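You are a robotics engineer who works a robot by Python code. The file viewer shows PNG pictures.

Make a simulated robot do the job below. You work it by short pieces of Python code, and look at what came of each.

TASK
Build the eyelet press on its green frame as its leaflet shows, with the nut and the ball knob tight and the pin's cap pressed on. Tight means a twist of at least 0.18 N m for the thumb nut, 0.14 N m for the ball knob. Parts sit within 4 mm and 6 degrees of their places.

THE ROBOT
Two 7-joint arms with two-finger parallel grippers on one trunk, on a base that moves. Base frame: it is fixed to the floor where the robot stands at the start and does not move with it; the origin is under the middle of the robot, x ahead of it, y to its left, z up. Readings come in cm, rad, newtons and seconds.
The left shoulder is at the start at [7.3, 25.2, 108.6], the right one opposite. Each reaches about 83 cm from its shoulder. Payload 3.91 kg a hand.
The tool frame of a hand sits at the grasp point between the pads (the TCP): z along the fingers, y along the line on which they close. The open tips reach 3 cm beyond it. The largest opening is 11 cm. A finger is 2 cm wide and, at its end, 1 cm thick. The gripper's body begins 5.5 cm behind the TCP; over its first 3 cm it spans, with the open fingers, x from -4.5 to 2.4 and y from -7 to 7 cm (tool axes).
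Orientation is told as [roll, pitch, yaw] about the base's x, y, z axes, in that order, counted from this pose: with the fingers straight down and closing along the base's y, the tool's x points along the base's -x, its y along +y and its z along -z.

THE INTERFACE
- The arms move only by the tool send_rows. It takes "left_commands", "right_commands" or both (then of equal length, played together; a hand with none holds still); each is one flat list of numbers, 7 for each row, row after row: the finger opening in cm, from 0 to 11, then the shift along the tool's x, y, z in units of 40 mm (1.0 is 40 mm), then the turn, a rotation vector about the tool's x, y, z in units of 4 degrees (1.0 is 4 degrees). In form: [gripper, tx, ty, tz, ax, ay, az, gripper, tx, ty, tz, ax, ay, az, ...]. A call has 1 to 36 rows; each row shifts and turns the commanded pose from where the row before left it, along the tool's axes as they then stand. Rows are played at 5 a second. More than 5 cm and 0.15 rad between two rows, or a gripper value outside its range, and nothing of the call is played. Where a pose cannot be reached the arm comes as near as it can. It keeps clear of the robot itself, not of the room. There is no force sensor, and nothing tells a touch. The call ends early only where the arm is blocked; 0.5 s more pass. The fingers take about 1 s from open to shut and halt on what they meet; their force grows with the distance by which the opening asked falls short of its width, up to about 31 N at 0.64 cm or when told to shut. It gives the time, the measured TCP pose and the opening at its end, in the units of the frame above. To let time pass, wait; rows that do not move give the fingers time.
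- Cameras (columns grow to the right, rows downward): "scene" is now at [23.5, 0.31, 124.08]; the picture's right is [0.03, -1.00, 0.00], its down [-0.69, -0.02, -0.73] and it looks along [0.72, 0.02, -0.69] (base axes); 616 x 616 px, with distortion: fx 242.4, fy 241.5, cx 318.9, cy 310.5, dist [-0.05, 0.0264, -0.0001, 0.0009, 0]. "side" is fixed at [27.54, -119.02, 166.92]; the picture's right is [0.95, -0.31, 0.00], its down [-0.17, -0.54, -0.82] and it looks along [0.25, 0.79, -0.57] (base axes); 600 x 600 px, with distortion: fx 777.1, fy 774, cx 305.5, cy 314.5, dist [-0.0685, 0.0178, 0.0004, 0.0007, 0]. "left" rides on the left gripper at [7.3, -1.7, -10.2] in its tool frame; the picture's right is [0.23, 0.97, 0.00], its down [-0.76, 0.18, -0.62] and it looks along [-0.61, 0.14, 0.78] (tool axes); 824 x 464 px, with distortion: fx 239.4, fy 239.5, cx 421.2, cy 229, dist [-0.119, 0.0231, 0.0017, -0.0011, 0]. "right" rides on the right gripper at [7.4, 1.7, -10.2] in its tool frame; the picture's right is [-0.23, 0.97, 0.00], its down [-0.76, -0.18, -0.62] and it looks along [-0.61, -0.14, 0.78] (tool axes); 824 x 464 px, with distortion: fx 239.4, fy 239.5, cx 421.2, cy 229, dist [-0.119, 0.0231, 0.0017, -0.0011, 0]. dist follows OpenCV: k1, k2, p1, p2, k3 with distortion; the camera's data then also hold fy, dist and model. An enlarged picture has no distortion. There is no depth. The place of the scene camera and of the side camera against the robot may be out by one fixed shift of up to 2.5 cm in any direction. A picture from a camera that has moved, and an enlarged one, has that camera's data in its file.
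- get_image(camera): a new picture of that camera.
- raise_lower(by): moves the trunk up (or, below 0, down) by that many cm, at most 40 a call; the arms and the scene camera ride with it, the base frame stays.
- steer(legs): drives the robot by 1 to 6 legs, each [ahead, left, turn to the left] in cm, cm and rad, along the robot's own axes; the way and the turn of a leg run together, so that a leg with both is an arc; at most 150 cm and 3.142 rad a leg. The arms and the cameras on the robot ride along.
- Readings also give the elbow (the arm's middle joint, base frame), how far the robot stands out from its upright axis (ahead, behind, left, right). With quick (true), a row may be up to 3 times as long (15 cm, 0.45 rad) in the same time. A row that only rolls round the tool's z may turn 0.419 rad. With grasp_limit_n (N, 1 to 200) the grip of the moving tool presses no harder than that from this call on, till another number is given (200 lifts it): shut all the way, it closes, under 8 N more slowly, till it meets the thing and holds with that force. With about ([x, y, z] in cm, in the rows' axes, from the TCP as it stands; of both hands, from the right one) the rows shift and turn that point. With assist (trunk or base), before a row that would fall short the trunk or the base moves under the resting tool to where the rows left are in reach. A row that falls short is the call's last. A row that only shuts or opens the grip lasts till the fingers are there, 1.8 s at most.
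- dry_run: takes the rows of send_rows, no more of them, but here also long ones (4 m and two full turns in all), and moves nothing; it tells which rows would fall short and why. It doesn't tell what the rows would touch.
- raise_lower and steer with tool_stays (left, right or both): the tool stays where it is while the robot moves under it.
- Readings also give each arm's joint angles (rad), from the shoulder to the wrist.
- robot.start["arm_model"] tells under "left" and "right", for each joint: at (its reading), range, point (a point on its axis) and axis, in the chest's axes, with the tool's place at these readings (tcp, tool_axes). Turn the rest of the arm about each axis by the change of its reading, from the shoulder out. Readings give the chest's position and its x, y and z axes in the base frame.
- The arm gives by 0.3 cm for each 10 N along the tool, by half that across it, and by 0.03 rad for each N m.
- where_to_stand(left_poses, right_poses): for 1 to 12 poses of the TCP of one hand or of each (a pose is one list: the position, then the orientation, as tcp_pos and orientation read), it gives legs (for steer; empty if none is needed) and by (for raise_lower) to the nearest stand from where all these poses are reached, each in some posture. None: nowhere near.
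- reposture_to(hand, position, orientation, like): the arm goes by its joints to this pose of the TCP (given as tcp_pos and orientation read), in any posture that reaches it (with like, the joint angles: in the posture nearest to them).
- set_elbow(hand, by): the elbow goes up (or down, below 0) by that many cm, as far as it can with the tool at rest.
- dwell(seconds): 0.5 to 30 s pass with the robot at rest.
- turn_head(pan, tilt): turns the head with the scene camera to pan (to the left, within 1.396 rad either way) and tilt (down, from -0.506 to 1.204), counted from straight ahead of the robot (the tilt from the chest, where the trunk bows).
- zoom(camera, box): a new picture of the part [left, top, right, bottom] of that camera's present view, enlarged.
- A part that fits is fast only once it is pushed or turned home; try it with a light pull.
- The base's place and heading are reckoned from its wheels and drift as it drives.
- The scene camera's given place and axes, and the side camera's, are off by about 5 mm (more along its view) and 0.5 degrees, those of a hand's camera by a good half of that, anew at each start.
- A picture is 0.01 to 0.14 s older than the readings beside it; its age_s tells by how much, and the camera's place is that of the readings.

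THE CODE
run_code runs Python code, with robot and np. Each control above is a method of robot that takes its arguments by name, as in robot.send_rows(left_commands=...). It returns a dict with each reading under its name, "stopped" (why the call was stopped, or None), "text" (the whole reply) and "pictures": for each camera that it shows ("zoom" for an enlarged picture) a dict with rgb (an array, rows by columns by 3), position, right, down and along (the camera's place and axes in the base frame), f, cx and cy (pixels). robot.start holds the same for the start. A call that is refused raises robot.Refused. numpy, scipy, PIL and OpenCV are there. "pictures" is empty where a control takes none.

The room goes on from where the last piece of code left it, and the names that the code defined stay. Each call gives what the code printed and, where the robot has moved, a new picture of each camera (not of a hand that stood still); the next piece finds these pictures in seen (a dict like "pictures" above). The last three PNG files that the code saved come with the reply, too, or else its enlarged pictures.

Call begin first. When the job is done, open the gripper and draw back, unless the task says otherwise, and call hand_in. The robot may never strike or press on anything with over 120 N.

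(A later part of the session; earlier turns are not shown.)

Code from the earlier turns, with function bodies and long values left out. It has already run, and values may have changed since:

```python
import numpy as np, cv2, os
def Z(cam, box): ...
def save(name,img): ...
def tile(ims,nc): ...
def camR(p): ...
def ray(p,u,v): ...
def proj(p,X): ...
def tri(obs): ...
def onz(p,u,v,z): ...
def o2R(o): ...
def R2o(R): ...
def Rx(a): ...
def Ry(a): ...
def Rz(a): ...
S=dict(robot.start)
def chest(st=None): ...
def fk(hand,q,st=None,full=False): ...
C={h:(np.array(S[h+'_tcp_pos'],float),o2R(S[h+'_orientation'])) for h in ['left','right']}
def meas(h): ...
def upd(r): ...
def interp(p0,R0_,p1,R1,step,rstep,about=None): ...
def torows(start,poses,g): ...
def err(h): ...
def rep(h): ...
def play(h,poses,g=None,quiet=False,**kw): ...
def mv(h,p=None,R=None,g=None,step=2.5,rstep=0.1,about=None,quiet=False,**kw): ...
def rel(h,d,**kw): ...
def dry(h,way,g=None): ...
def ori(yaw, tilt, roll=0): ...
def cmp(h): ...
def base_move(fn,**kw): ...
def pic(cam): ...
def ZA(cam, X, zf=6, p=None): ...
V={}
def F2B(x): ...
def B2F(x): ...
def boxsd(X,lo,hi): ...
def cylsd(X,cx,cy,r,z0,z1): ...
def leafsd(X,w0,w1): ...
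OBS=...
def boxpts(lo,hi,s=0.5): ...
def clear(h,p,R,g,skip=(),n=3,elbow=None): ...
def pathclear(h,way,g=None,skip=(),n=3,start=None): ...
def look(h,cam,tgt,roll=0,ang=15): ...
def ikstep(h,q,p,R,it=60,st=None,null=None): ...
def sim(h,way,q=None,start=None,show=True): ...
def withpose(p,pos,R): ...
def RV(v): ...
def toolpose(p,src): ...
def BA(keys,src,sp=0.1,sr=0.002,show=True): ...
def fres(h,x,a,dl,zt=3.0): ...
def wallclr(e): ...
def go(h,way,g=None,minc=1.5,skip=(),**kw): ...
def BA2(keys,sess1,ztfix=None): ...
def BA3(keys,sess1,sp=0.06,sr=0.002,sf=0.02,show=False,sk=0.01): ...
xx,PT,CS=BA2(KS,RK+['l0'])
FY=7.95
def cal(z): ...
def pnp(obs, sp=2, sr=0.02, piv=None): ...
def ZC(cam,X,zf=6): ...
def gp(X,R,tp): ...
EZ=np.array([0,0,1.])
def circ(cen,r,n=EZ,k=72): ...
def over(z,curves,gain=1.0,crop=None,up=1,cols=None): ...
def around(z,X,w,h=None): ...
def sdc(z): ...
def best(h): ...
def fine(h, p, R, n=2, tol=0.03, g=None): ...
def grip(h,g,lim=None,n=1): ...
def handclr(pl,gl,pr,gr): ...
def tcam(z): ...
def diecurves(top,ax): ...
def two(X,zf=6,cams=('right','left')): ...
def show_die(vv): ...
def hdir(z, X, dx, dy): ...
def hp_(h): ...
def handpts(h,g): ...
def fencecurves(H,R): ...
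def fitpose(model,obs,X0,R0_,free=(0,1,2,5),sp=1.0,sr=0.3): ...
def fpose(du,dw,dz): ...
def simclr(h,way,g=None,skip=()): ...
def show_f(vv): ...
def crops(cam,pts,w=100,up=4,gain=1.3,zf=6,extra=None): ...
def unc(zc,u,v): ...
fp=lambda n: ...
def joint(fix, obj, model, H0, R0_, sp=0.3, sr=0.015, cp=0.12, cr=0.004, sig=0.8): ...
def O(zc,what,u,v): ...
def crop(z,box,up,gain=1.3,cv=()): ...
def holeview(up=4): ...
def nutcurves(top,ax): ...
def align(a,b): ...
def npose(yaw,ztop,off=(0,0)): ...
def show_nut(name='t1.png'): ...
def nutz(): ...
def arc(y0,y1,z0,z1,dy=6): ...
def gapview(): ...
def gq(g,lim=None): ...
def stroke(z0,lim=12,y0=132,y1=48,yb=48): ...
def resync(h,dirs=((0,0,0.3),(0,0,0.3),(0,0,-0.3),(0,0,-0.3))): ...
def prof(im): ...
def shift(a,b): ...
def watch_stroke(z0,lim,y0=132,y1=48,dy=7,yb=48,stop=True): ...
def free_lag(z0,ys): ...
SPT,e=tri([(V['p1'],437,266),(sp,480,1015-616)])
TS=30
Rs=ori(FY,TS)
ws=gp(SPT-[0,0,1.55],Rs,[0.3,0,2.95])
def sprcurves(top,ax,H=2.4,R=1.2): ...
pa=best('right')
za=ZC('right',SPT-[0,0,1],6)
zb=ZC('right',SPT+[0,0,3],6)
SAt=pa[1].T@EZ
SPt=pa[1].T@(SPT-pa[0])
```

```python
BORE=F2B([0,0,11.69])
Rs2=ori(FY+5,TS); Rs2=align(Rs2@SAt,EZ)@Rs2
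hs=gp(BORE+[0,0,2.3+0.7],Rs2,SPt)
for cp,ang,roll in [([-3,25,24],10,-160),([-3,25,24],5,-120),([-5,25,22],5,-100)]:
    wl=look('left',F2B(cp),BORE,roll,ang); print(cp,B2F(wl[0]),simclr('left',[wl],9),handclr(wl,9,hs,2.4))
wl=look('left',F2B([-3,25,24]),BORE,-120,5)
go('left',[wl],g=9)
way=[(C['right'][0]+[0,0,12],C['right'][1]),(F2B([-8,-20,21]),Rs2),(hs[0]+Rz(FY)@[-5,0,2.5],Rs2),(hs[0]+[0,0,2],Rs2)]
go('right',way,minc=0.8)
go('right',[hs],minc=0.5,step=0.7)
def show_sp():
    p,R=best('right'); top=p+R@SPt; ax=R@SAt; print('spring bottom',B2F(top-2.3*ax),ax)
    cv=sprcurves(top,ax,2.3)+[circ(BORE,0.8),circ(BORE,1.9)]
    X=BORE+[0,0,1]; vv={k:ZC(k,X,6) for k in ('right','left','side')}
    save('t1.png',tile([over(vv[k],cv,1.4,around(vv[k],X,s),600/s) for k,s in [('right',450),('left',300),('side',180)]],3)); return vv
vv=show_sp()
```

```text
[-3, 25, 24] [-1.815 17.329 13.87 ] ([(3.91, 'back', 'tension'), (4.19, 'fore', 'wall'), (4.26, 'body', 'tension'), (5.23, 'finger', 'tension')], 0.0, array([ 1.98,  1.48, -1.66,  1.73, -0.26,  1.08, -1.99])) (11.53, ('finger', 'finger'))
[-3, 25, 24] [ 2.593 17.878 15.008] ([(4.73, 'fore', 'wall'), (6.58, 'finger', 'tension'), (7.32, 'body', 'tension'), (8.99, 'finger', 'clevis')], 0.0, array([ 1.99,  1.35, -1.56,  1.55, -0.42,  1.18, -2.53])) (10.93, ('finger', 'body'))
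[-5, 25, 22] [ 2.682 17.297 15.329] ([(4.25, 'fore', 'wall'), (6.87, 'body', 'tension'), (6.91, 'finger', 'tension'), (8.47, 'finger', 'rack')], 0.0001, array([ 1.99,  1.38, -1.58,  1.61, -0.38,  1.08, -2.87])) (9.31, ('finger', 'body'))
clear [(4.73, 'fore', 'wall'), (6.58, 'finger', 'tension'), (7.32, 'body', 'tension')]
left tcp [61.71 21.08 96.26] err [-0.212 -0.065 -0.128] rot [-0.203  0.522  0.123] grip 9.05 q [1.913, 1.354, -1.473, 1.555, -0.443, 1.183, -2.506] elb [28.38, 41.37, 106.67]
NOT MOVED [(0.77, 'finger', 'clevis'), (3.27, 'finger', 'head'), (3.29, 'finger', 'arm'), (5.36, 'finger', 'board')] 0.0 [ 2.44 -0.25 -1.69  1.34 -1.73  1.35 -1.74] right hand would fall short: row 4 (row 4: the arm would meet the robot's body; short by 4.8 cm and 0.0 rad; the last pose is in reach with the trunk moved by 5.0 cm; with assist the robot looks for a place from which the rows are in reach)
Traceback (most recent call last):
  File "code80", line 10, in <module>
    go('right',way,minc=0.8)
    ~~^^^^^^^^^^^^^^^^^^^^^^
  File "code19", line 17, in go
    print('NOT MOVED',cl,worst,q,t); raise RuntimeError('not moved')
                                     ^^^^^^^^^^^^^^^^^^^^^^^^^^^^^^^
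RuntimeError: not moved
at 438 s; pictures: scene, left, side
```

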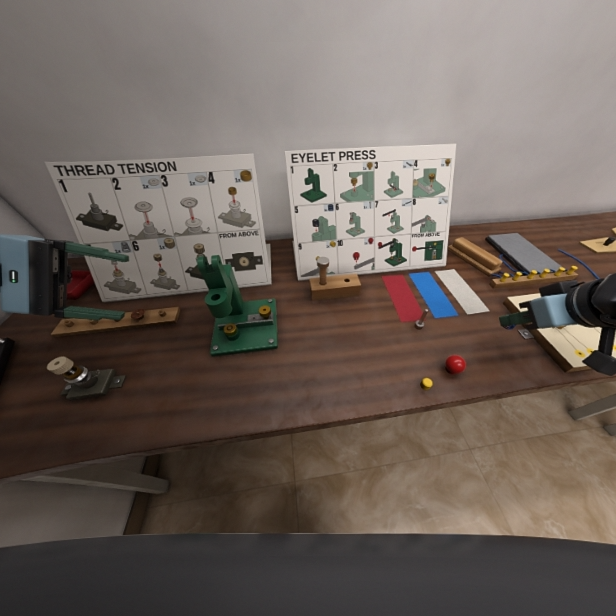

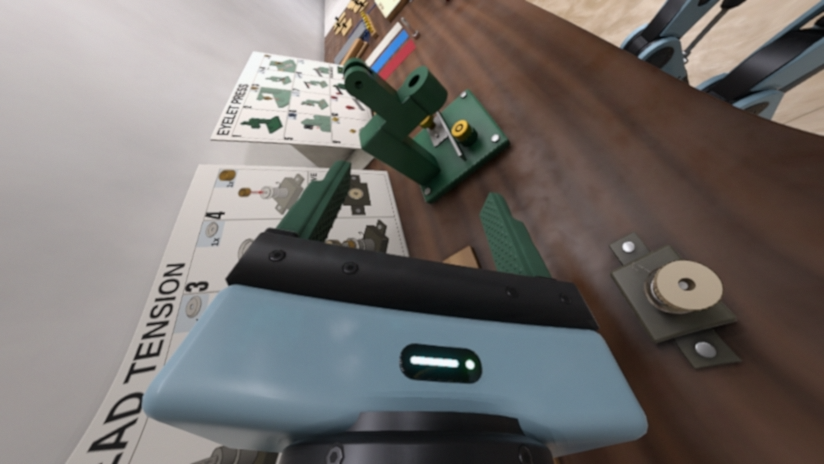

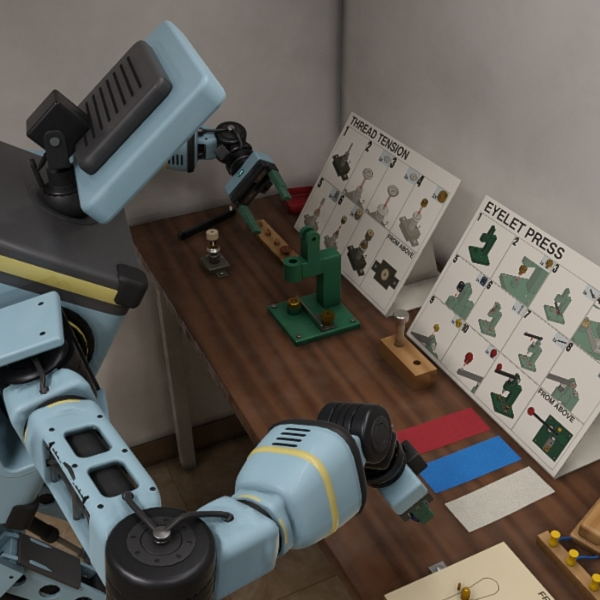

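```python
r=base_move(robot.raise_lower,by=8); print(S['chest axes'])
resync('right'); resync('left')
for yw in [5,12]:
    Rs2=ori(FY+yw,TS); Rs2=align(Rs2@SAt,EZ)@Rs2
    hs=gp(BORE+[0,0,2.3+0.7],Rs2,SPt)
    way=[(C['right'][0]+[0,0,4],C['right'][1]),(F2B([-8,-20,21]),Rs2),(hs[0]+Rz(FY)@[-5,0,2.5],Rs2),(hs[0]+[0,0,2],Rs2),(hs[0]+[0,0,-1],Rs2),(hs[0]+[0,0,10],Rs2)]
    print(simclr('right',way)); dry('right',way)
```

```text
{'robot x, y, heading': [10.55, -15.45, -0.007], 'chest position': [14.46, -15.21, 117.06], 'stands out': [55.5, 28.1, 63.0, 64.1], 'left_tcp_pos': [62.01, 21.0, 104.26], 'right_tcp_pos': [60.84, -54.21, 95.77], 'left_elbow': [28.59, 39.71, 108.22], 'right_elbow': [25.58, -72.31, 112.31]}
[[0.9113, -0.007, -0.4116], [0.0077, 1.0, 0.0], [0.4116, -0.0032, 0.9113]]
resync right [-0.116 -0.048  0.134] [-0.07  -0.145 -0.074] spread [0.082 0.02  0.072] [0.024 0.054 0.01 ]
resync left [-0.082 -0.049  0.093] [ 0.023 -0.113 -0.095] spread [0.056 0.036 0.018] [0.024 0.004 0.032]
([(0.27, 'finger', 'head'), (0.36, 'finger', 'arm'), (0.77, 'finger', 'clevis'), (4.5, 'finger', 'column')], 0.0, array([ 1.94, -0.28, -1.27,  1.28, -2.22,  1.69, -1.95]))
every row is in reach
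([(0.27, 'finger', 'head'), (0.29, 'finger', 'arm'), (0.54, 'finger', 'clevis'), (4.26, 'finger', 'column')], 0.0, array([ 1.94, -0.25, -1.26,  1.32, -2.2 ,  1.65, -2.05]))
every row is in reach
at 444 s; pictures: scene, right, left, side
```

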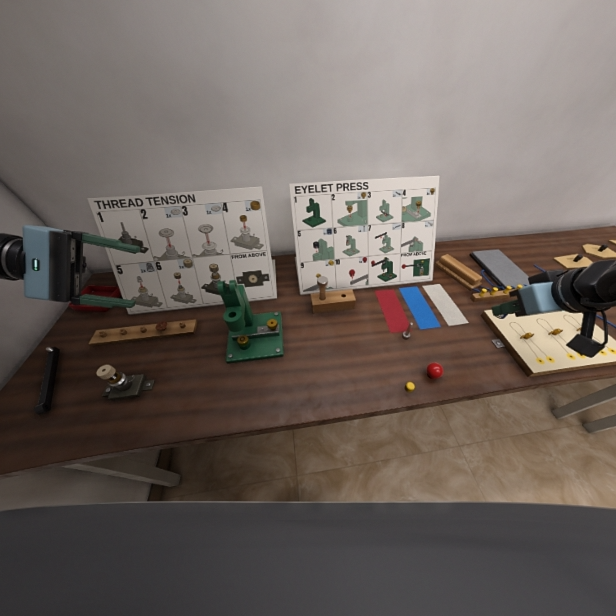

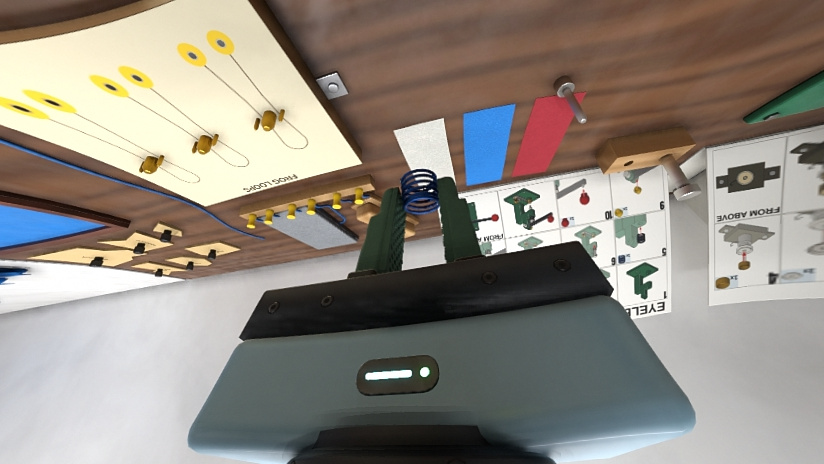

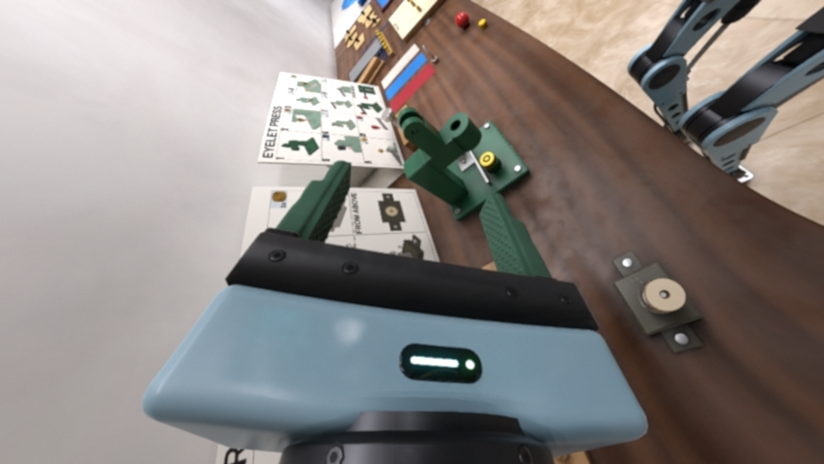

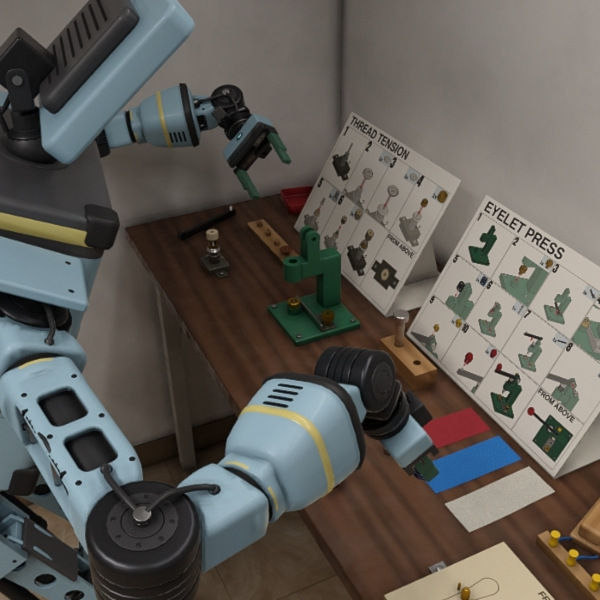

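```python
r=upd(robot.turn_head(pan=0.15,tilt=0.95))
go('left',[wl],g=9)
Rs2=ori(FY+5,TS); Rs2=align(Rs2@SAt,EZ)@Rs2
hs=gp(BORE+[0,0,2.3+0.7],Rs2,SPt)
way=[(C['right'][0]+[0,0,4],C['right'][1]),(F2B([-8,-20,21]),Rs2),(hs[0]+Rz(FY)@[-5,0,1.5],Rs2)]
go('right',way,minc=1.5)
go('right',[(hs[0]+[0,0,0.5],Rs2),hs],minc=0.5,step=0.8)
def show_sp():
    p,R=best('right'); top=p+R@SPt; ax=R@SAt; print('spring bottom',B2F(top-2.3*ax),ax)
    cv=sprcurves(top,ax,2.3)+[circ(BORE,0.8),circ(BORE,1.9)]
    X=BORE+[0,0,1]; vv={k:ZC(k,X,6) for k in ('right','left','side')}
    save('t1.png',tile([over(vv[k],cv,1.4,around(vv[k],X,s),600/s) for k,s in [('right',450),('left',300),('side',180)]],3)); return vv
vv=show_sp()
```

```text
clear [(6.55, 'finger', 'tension'), (7.32, 'body', 'tension'), (7.48, 'fore', 'wall')]
left tcp [61.87 21.2  96.14] err [-0.052  0.055 -0.248] rot [-0.197 -0.228  0.175] grip 9.05 q [1.091, 1.152, -0.693, 1.419, -0.74, 1.278, -2.492] elb [27.92, 39.11, 105.44]
clear [(4.16, 'finger', 'head'), (5.13, 'finger', 'arm'), (5.75, 'finger', 'clevis')]
right tcp [56.    2.15 99.09] err [ 0.082 -0.023  0.132] rot [ 0.028  0.248 -0.059] grip 2.37 q [1.82, -0.222, -1.431, 1.508, -2.274, 1.665, -1.74] elb [47.75, -30.56, 111.14]
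clear [(0.77, 'finger', 'clevis'), (1.27, 'finger', 'head'), (1.3, 'finger', 'arm')]
right tcp [60.9   2.82 97.57] err [ 0.03  -0.045  0.112] rot [ 0.112  0.326 -0.059] grip 2.37 q [1.824, -0.248, -1.447, 1.309, -2.274, 1.539, -1.861] elb [47.16, -29.61, 111.33]
spring bottom [-0.076 -0.018 12.561] [ 0.005 -0.002  1.   ]
at 454 s; pictures: scene, right, left, side, t1.png
```

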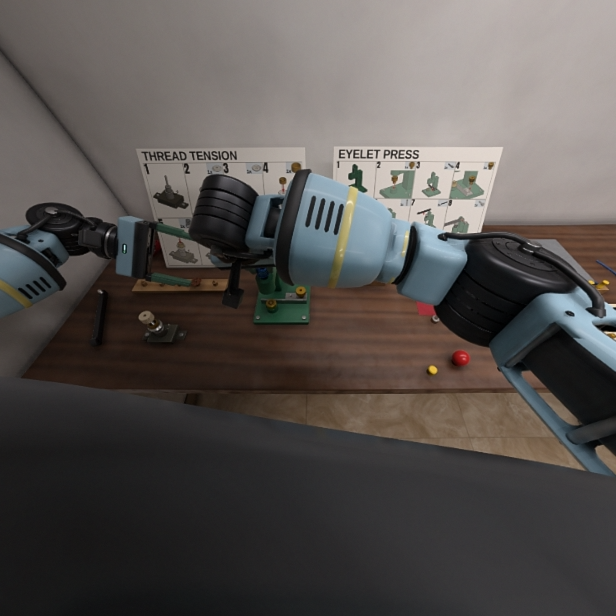

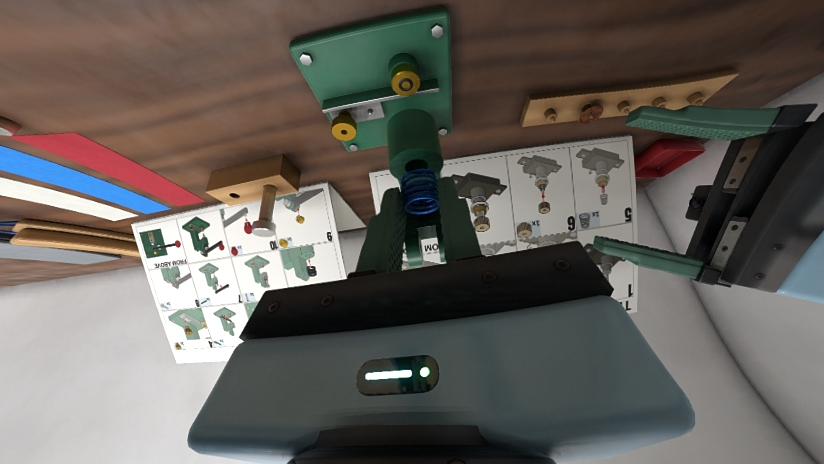

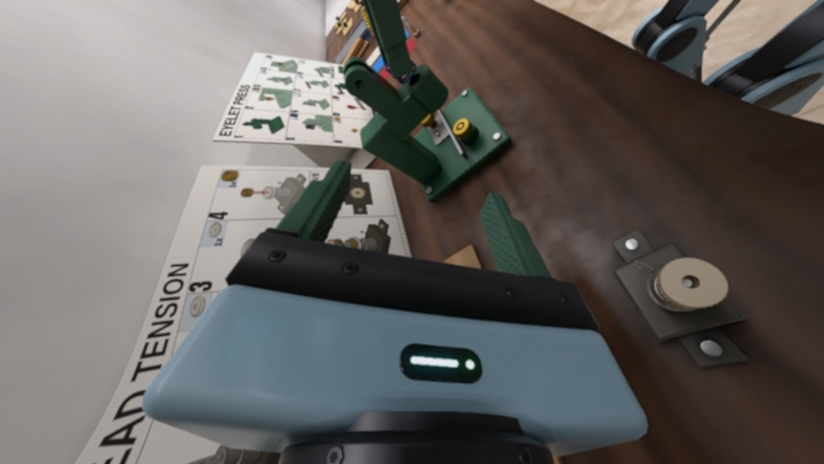

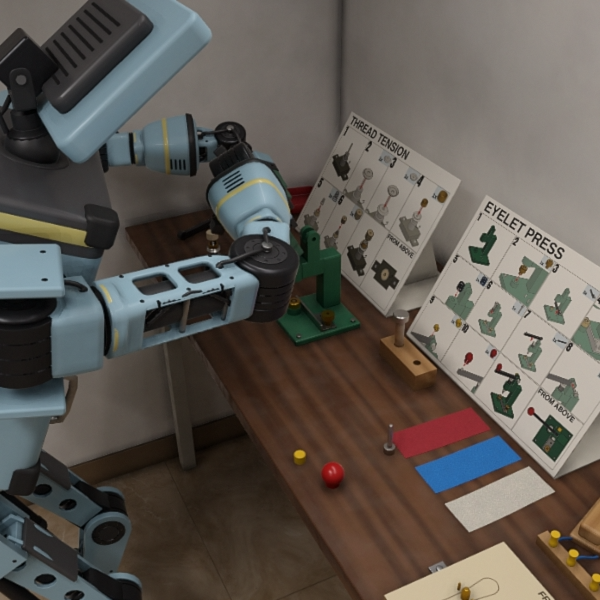

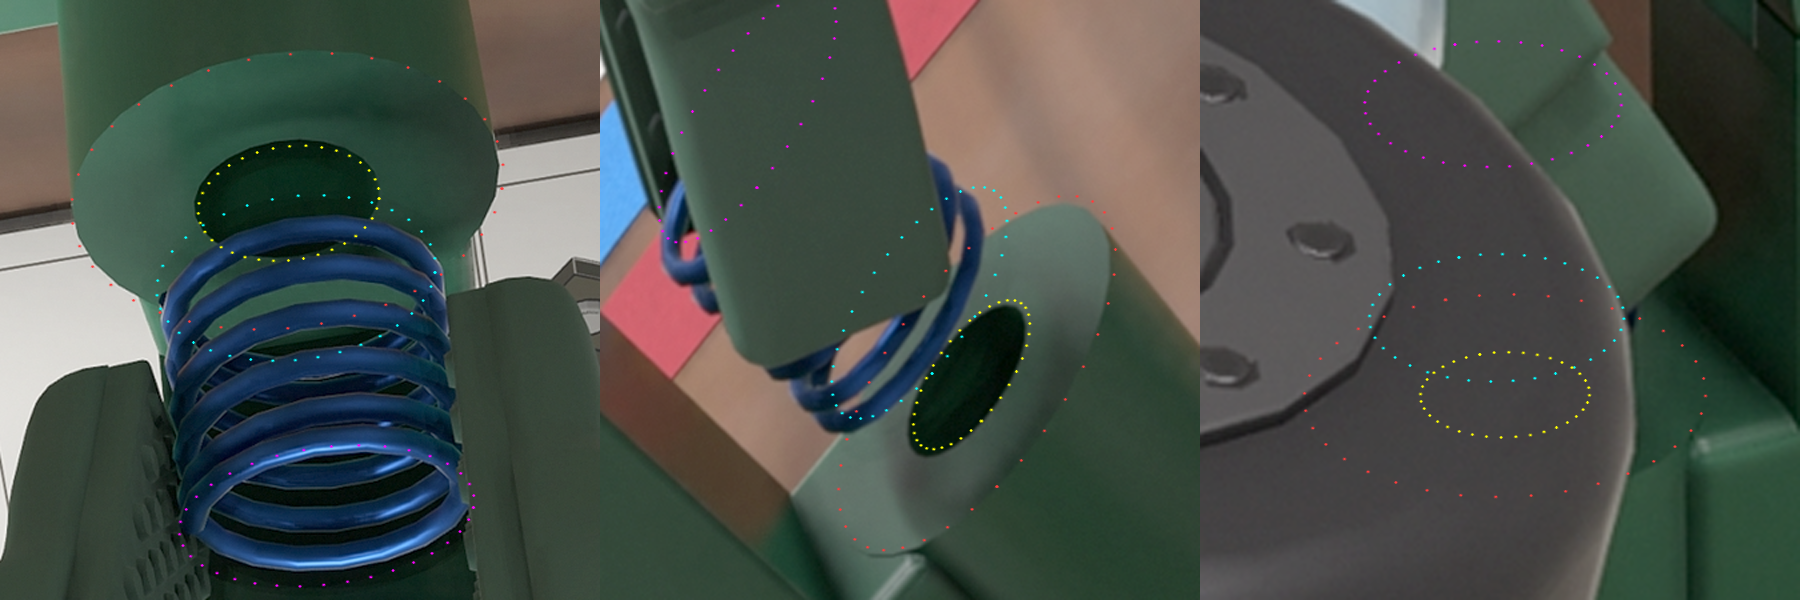

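```python
rel('right',Rz(FY)@[-0.03,0,-0.7],step=0.2)
rel('right',[0,0,-0.2],step=0.1)
vv=show_sp()
```

```text
right tcp [60.94  2.9  96.92] err [0.1   0.04  0.162] rot [ 0.041  0.192 -0.23 ] grip 2.37 q [1.813, -0.248, -1.459, 1.302, -2.283, 1.525, -1.859] elb [47.0, -29.6, 110.99]
right tcp [60.94  2.9  96.91] err [0.1   0.04  0.352] rot [ 0.115  0.092 -0.087] grip 2.37 q [1.813, -0.248, -1.461, 1.304, -2.285, 1.525, -1.857] elb [47.0, -29.6, 110.99]
spring bottom [ 0.037  0.056 11.82 ] [ 0.001 -0.001  1.   ]
at 456 s; pictures: scene, right, side, t1.png
```

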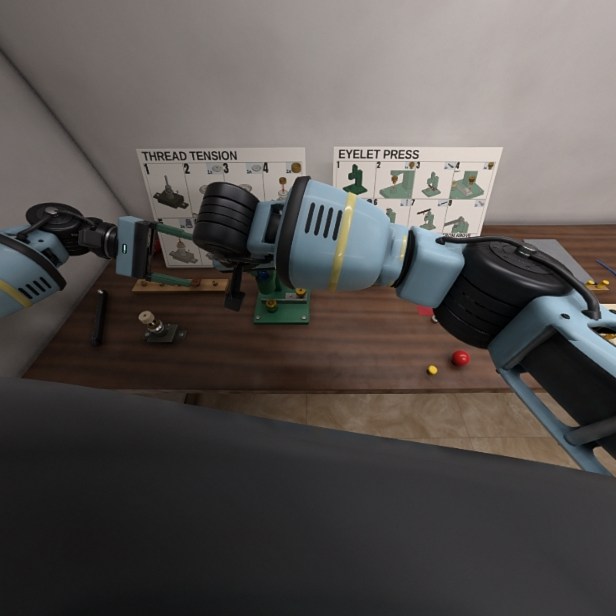

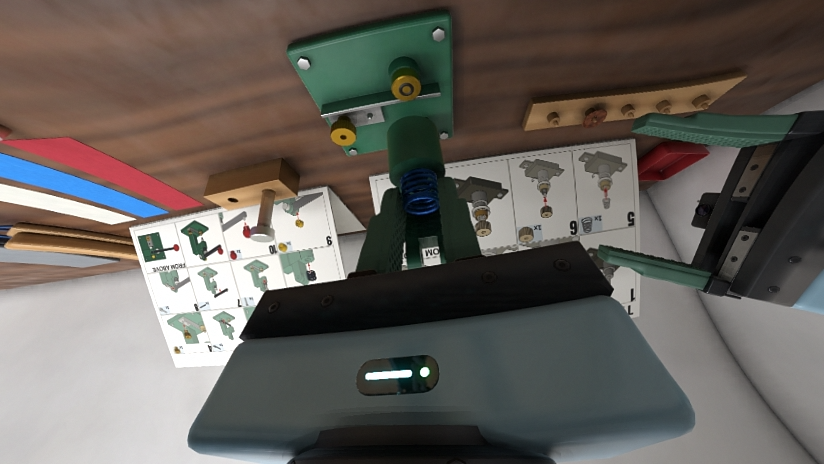

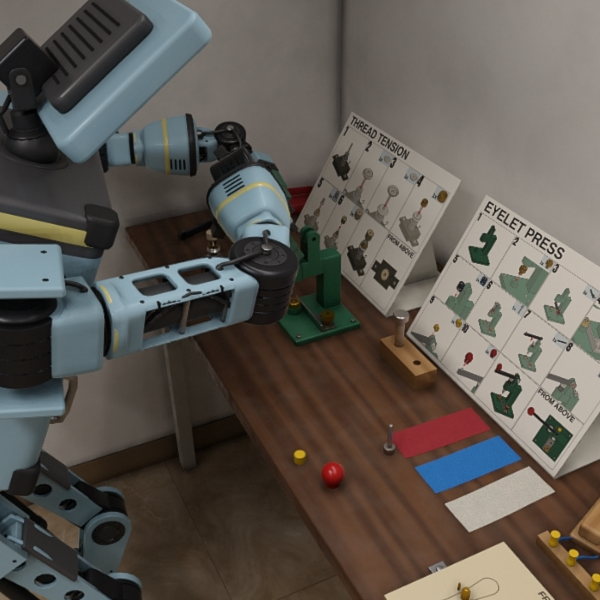

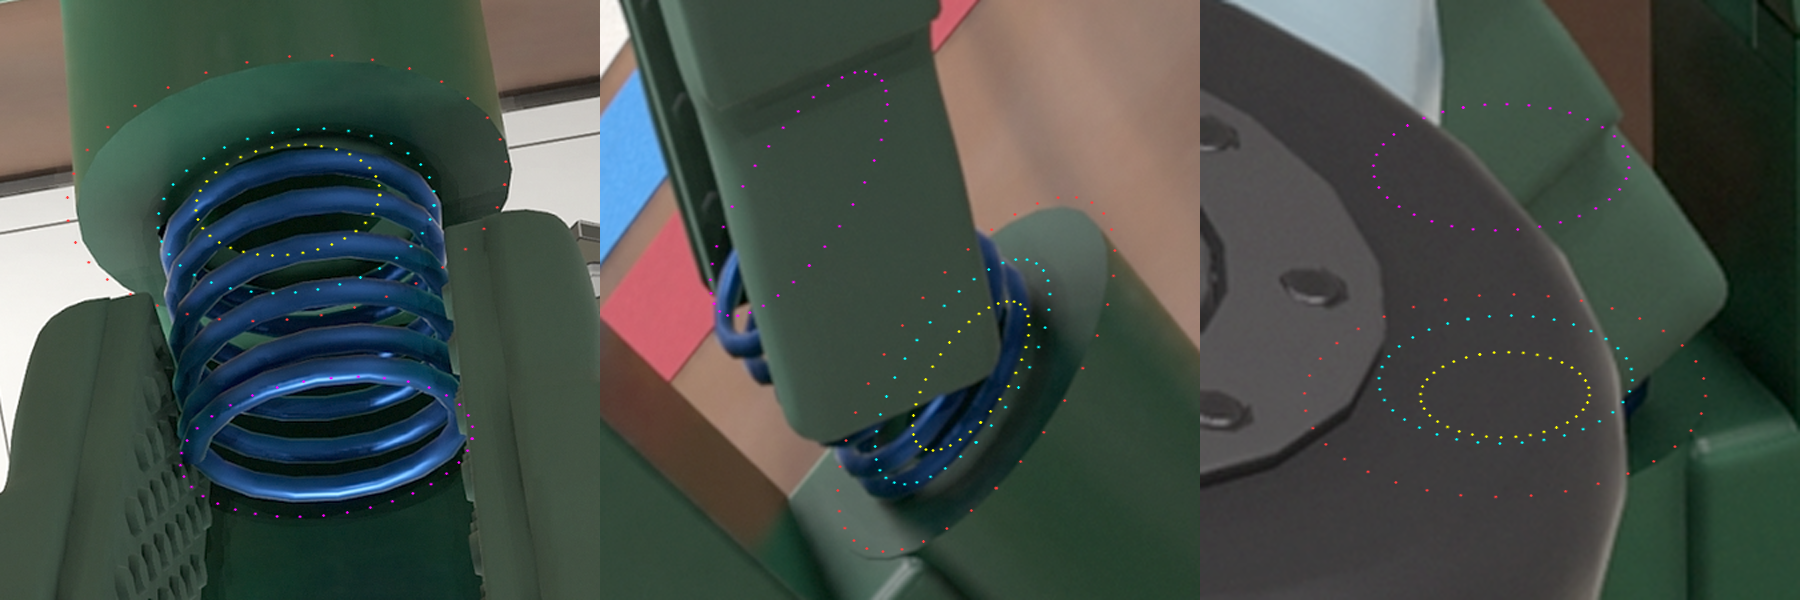

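```python
rel('right',Rz(FY)@[-0.15,-0.02,0.25],step=0.15)
rel('right',[0,0,-0.25],step=0.08)
p,R=best('right'); print(B2F(p+R@SPt-2.3*(R@SAt)))
vv=show_sp()
```

```text
right tcp [60.7   2.93 96.8 ] err [ 0.006  0.11  -0.008] rot [ 0.054  0.137 -0.173] grip 2.36 q [1.813, -0.25, -1.463, 1.306, -2.283, 1.529, -1.852] elb [47.19, -29.54, 110.84]
right tcp [60.61  2.89 96.74] err [-0.084  0.07   0.182] rot [ 0.163  0.103 -0.116] grip 2.36 q [1.812, -0.25, -1.464, 1.309, -2.286, 1.527, -1.848] elb [47.58, -29.74, 110.83]
[-0.242  0.116 11.681]
spring bottom [-0.242  0.116 11.681] [ 0.001 -0.002  1.   ]
at 458 s; pictures: scene, side, t1.png
```

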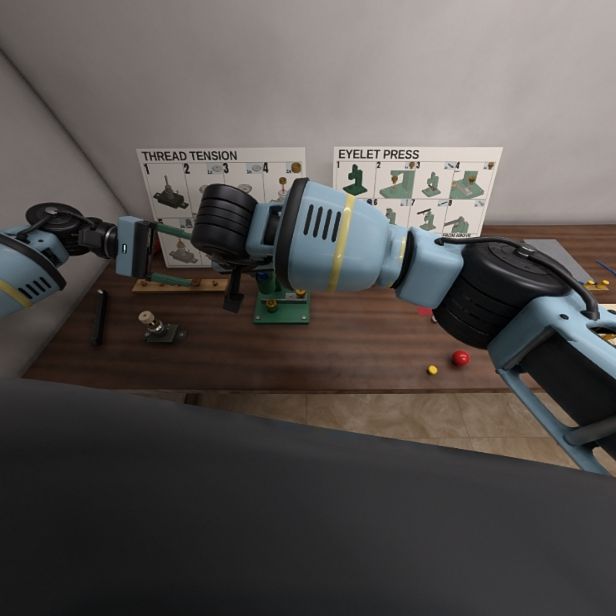

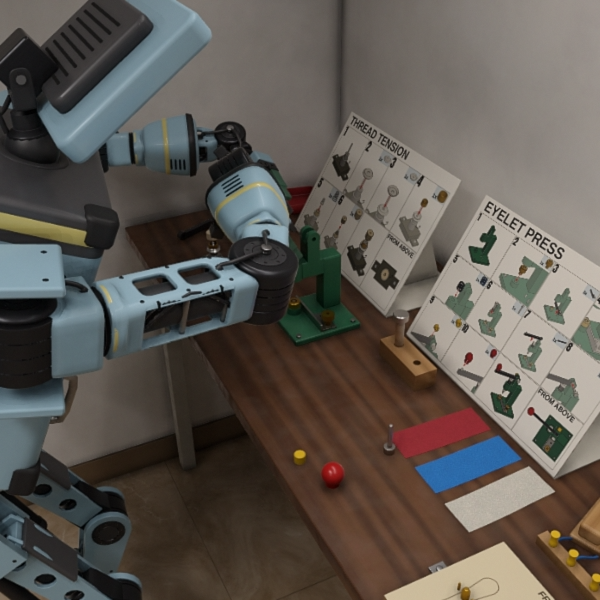

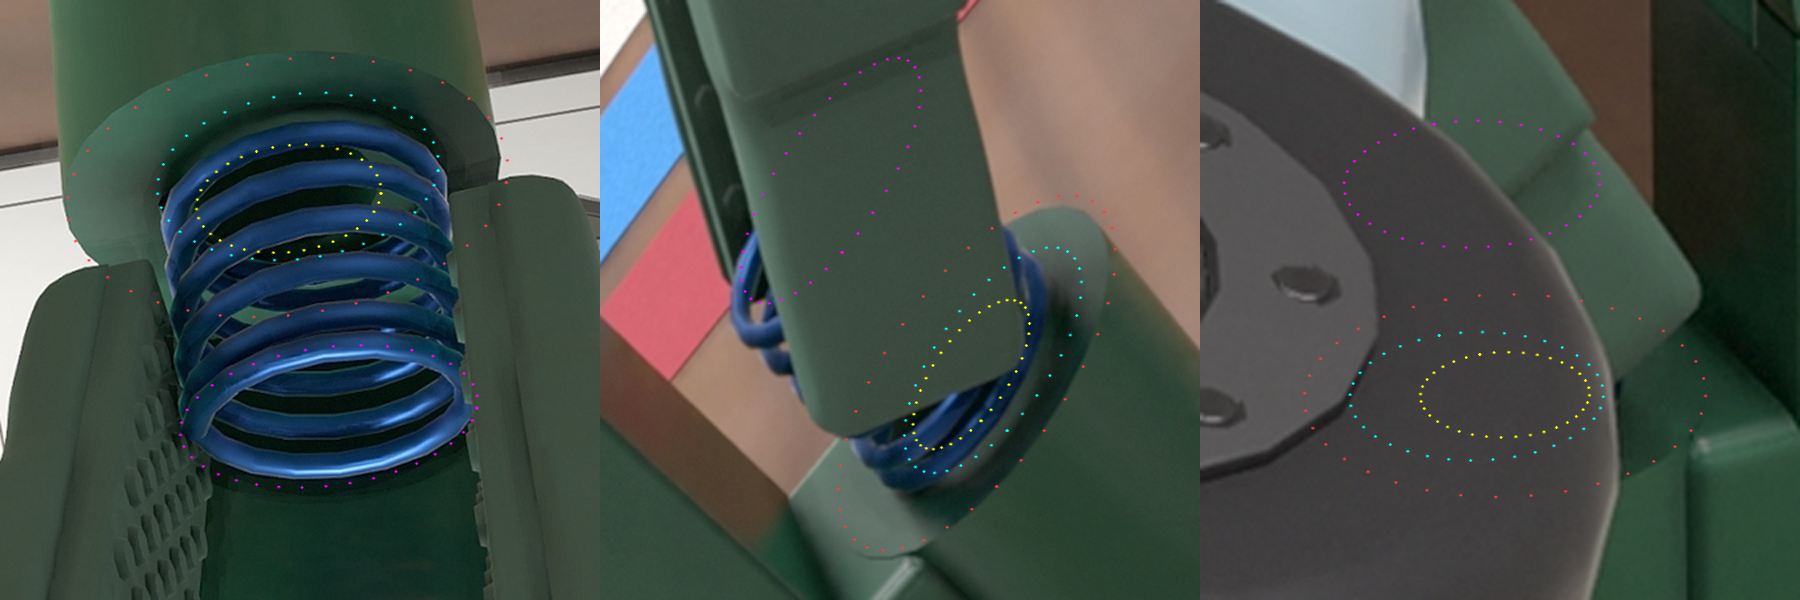

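```python
rel('right',[0,0,0.3],step=0.15,quiet=True)
for i in range(4):
    p,R=best('right'); b=B2F(p+R@SPt-2.3*(R@SAt)); e=np.array([-0.14,-0.04,11.76])-b; print(b)
    if np.abs(e[:2]).max()<0.06 and abs(e[2])<0.08: break
    rel('right',Rz(FY)@(e*0.8),step=0.1,quiet=True)
p,R=best('right'); print(B2F(p+R@SPt-2.3*(R@SAt)))
grip('right',3.6)
vv=show_sp()
```

```text
[-0.072 -0.045 11.752]
[-0.128  0.007 11.786]
[-0.128  0.007 11.786]
grip right 3.55 err [ 0.1   -0.017 -0.014] [ 0.138  0.215 -0.116]
spring bottom [-0.13   0.011 11.797] [ 0.003 -0.002  1.   ]
at 459 s; pictures: scene, right, side, t1.png
```

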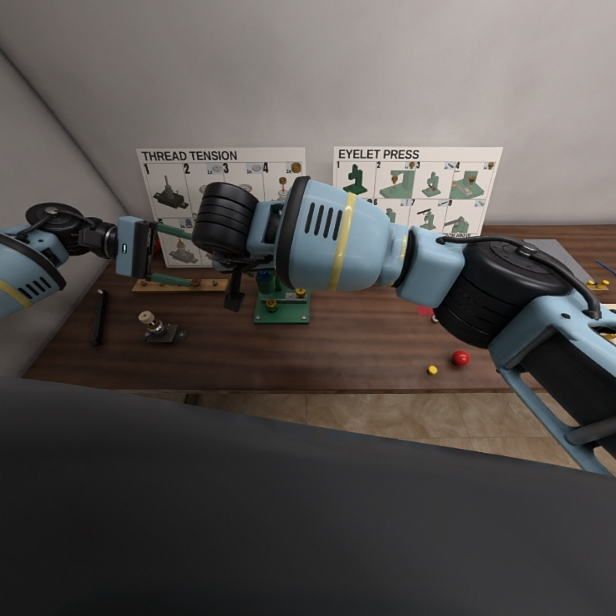

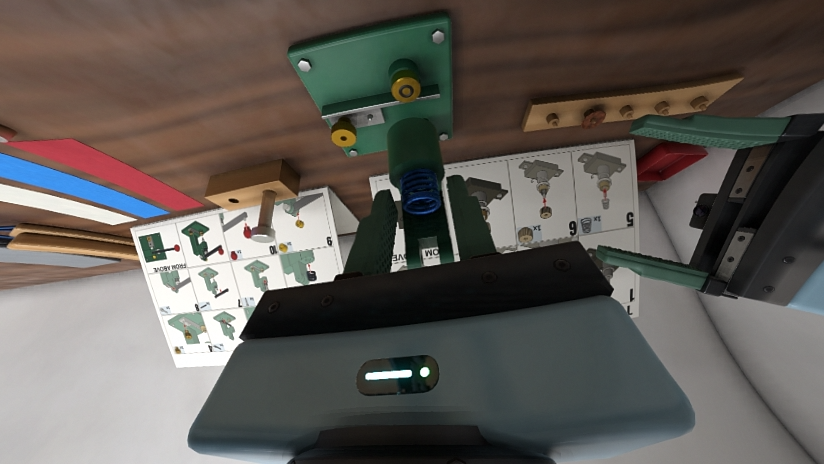

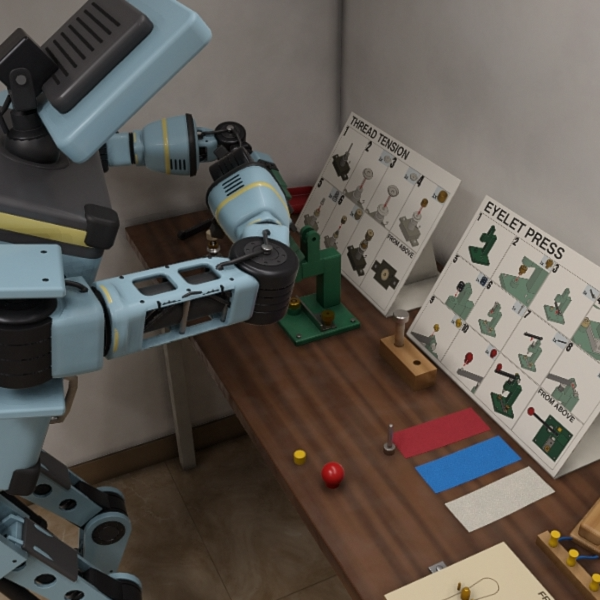

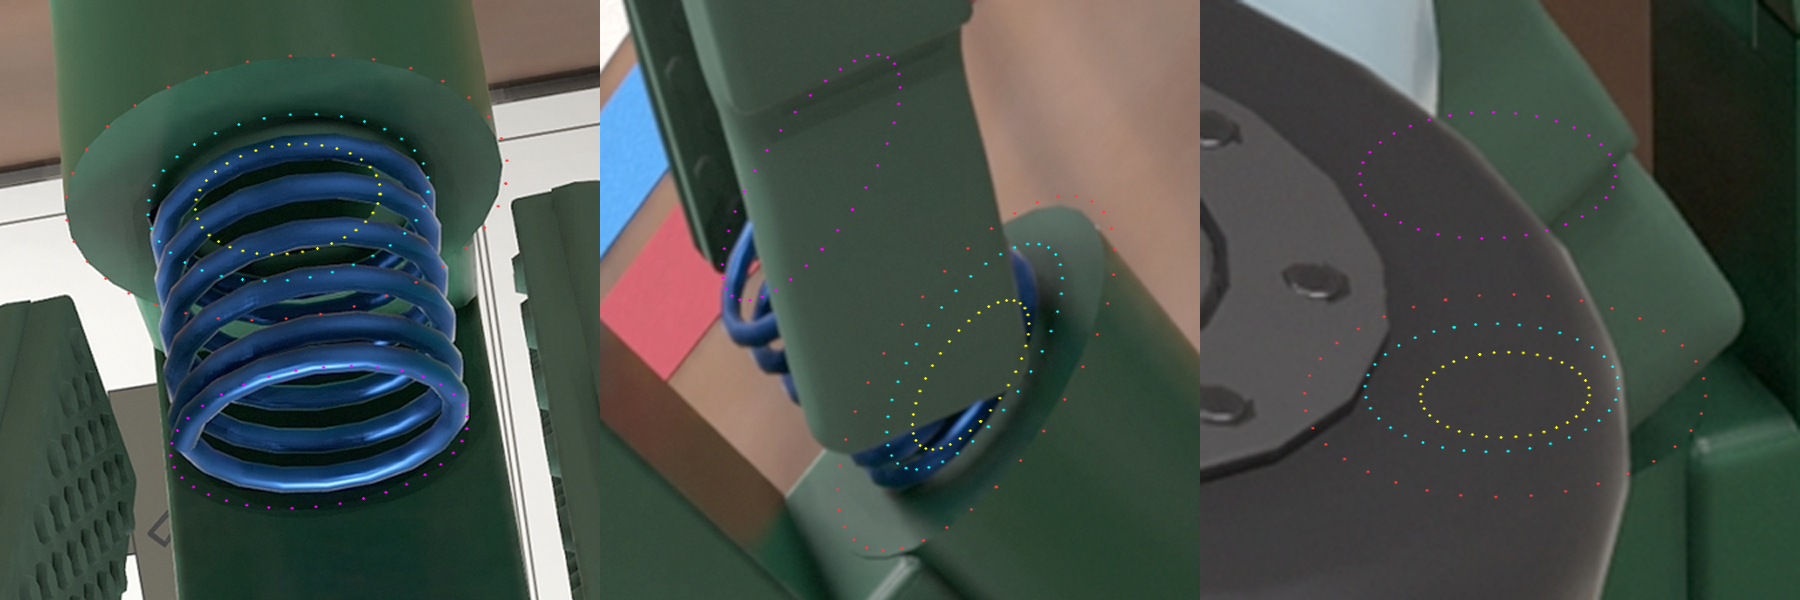

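```python
OBS['spring']=lambda X:cylsd(X,0,0,1.25,11.7,14.05)
rel('right',C['right'][1]@[0,0,-3],step=0.6,quiet=True)
V['sp1']=ZC('left',BORE+[0,0,1],6); V['sp2']=ZC('right',BORE+[0,0,1],6)
RAMT=PT['ram'].copy(); ramobs=OBS.pop('ram')
Rr=ori(FY+5,30); wr=gp(RAMT-[0,0,0.72],Rr,[0.6,0,2.95])
go('right',[(C['right'][0]+Rz(FY)@[-3,0,2],Rr),(F2B([0,-19,18]),Rr),(wr[0]+[0,0,3],Rr)],g=4.0,minc=1.0)
V['m1']=ZC('right',RAMT-[0,0,1.5],5); V['m2']=ZC('side',RAMT-[0,0,2],6)
def ramcurves(top,ax): return [circ(top-0.1*ax,1.25,ax),circ(top-1.05*ax,1.25,ax),circ(top-6.6*ax,0.75,ax),np.array([top+ax,top-10*ax])]
cv=sprcurves(BORE+[0,0,2.3],EZ,2.3)+[circ(BORE,1.9)]
save('t1.png',tile([over(V[k],cv,1.4,around(V[k],BORE+[0,0,1],s),500/s) for k,s in [('sp1',300),('sp2',400)]],2))
save('t2.png',tile([over(V['m1'],ramcurves(RAMT,EZ),1.2),over(V['m2'],ramcurves(RAMT,EZ),1.2)],2))
```

```text
clear [(2.69, 'finger', 'spring'), (3.5, 'finger', 'clevis'), (4.31, 'finger', 'head')]
right tcp [ 74.54 -16.38  95.63] err [-0.067  0.061  0.173] rot [0.015 0.156 0.027] grip 3.93 q [1.784, 0.197, -1.379, 1.33, -2.208, 1.33, -2.243] elb [48.57, -44.43, 109.88]
at 464 s; pictures: scene, right, side, t1.png, t2.png
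```

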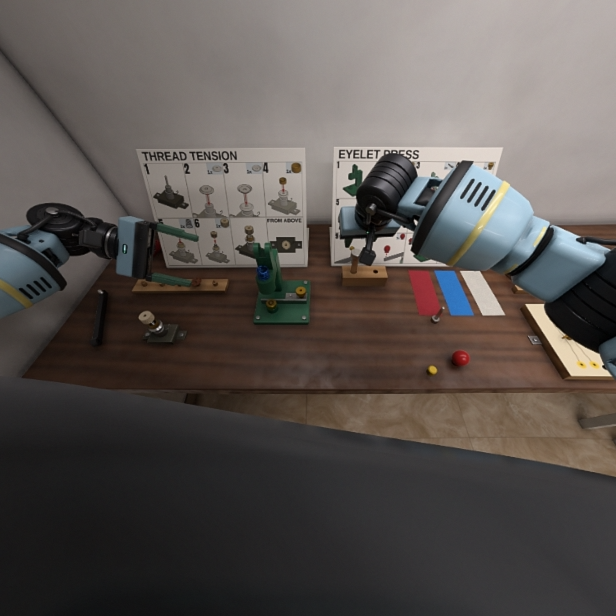

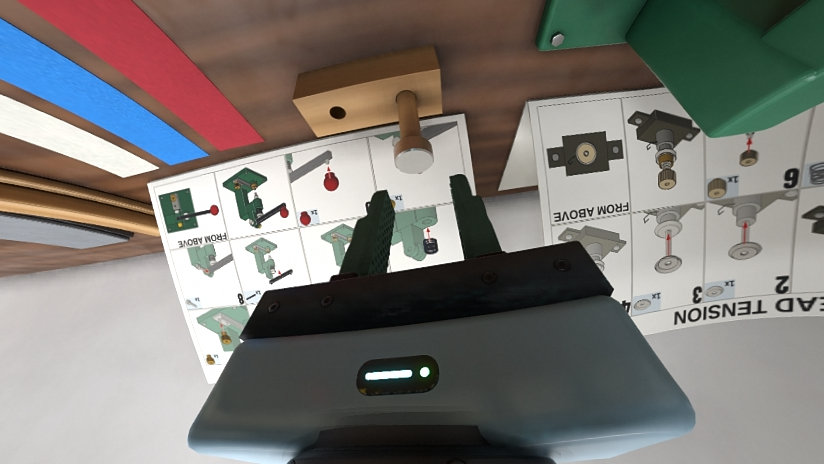

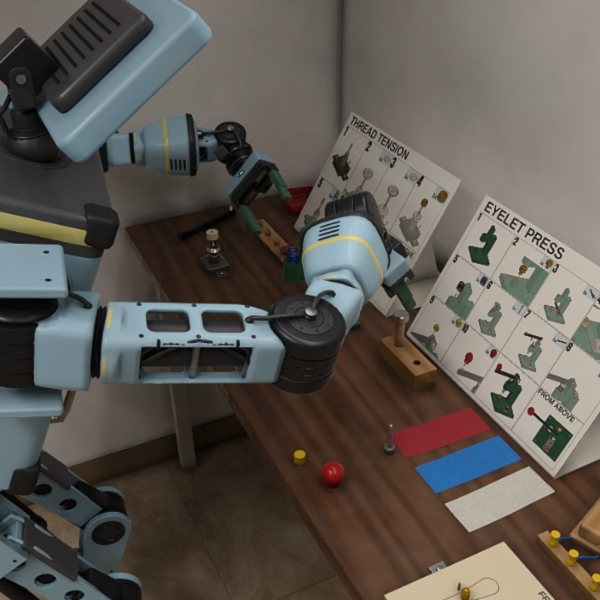

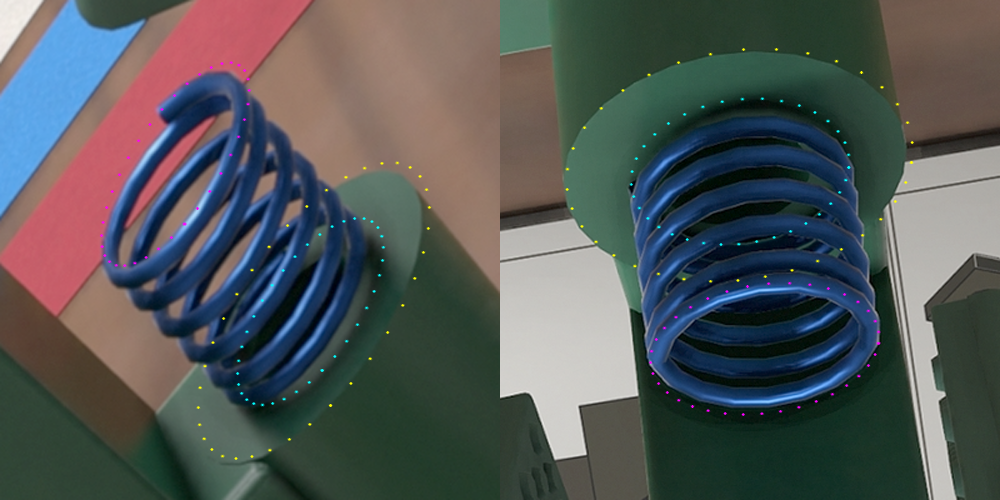

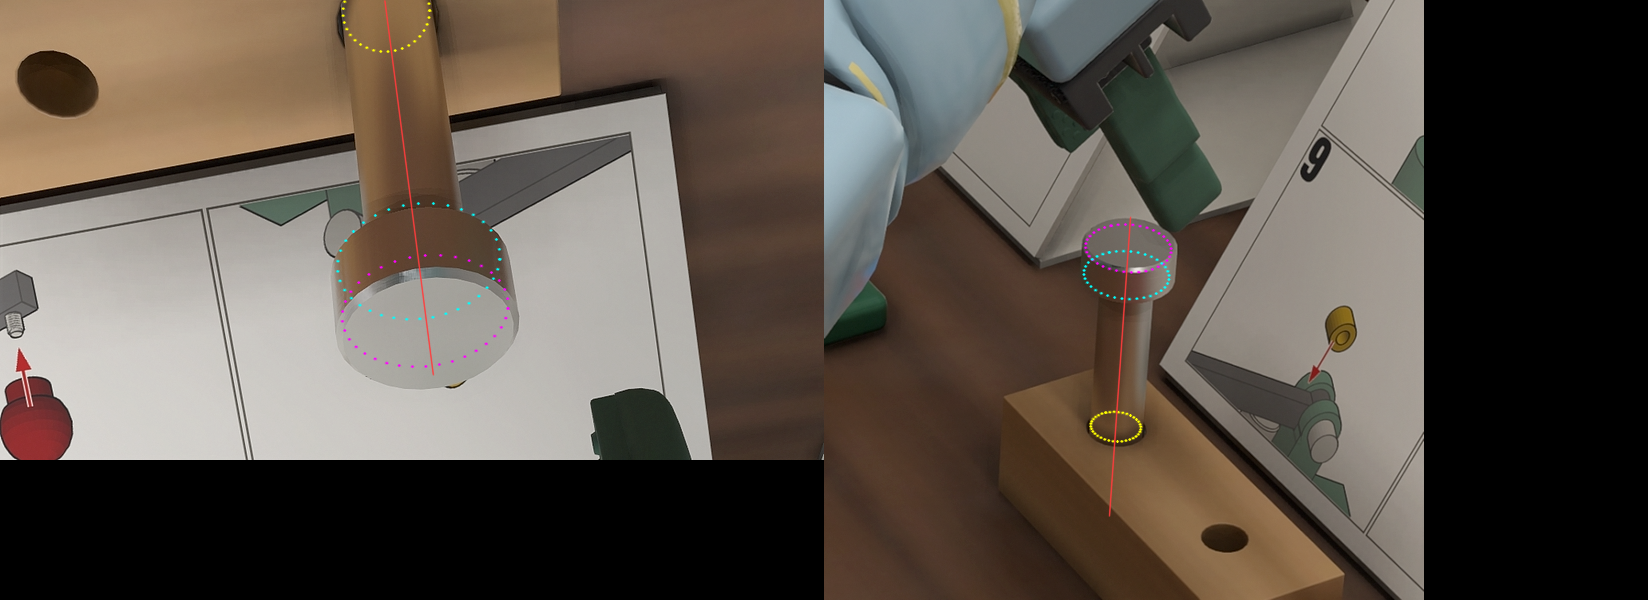

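```python
X,e=tri([(V['m1'],427,332),(V['m2'],305,242)]); print(B2F(X),e)
RAMT=onz(V['m1'],427,332,X[2]); print(B2F(RAMT))
wr=gp(RAMT-[0,0,0.82],Rr,[0.55,0,2.95])
mv('right',wr[0]+[0.03,-0.03,-0.1],Rr,step=0.7)
grip('right',0,25)
pa=best('right'); za=ZC('right',RAMT-[0,0,1.5],4)
rel('right',[0,0,5],step=0.5)
RAt=pa[1].T@EZ; RTt=pa[1].T@(RAMT-pa[0]); RTt[1]=0; print(RTt,RAt)
def ramcurves(top,ax): return [circ(top-0.12*ax,1.38,ax),circ(top-1.15*ax,1.38,ax),circ(top-6.8*ax,0.78,ax),np.array([top+ax,top-10.3*ax])]
p,R=best('right'); top=p+R@RTt; ax=R@RAt
V['m3']=ZC('right',top-4.5*ax,3.2); V['m4']=ZC('side',top-5*ax,6)
save('t2.png',tile([over(V['m3'],ramcurves(top,ax),1.2,[250,0,600,460],1.3),over(V['m4'],ramcurves(top,ax),1.2)],2))
```

```text
[ 10.943 -21.036   9.092] [0.043 0.043]
[ 11.01  -21.03    9.092]
right tcp [ 74.73 -16.48  92.32] err [ 0.034 -0.001 -0.061] rot [0.015 0.156 0.027] grip 3.93 q [1.74, 0.194, -1.407, 1.302, -2.241, 1.274, -2.239] elb [48.55, -44.18, 108.54]
grip right 2.69 err [ 0.034 -0.001 -0.061] [0.041 0.045 0.027]
right tcp [ 74.73 -16.39  97.34] err [ 0.034  0.089 -0.041] rot [0.015 0.156 0.027] grip 2.69 q [1.806, 0.197, -1.353, 1.333, -2.192, 1.361, -2.257] elb [48.81, -44.59, 110.82]
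[0.164 0.    2.184] [-0.498  0.    -0.867]
at 469 s; pictures: scene, right, side, t2.png
```

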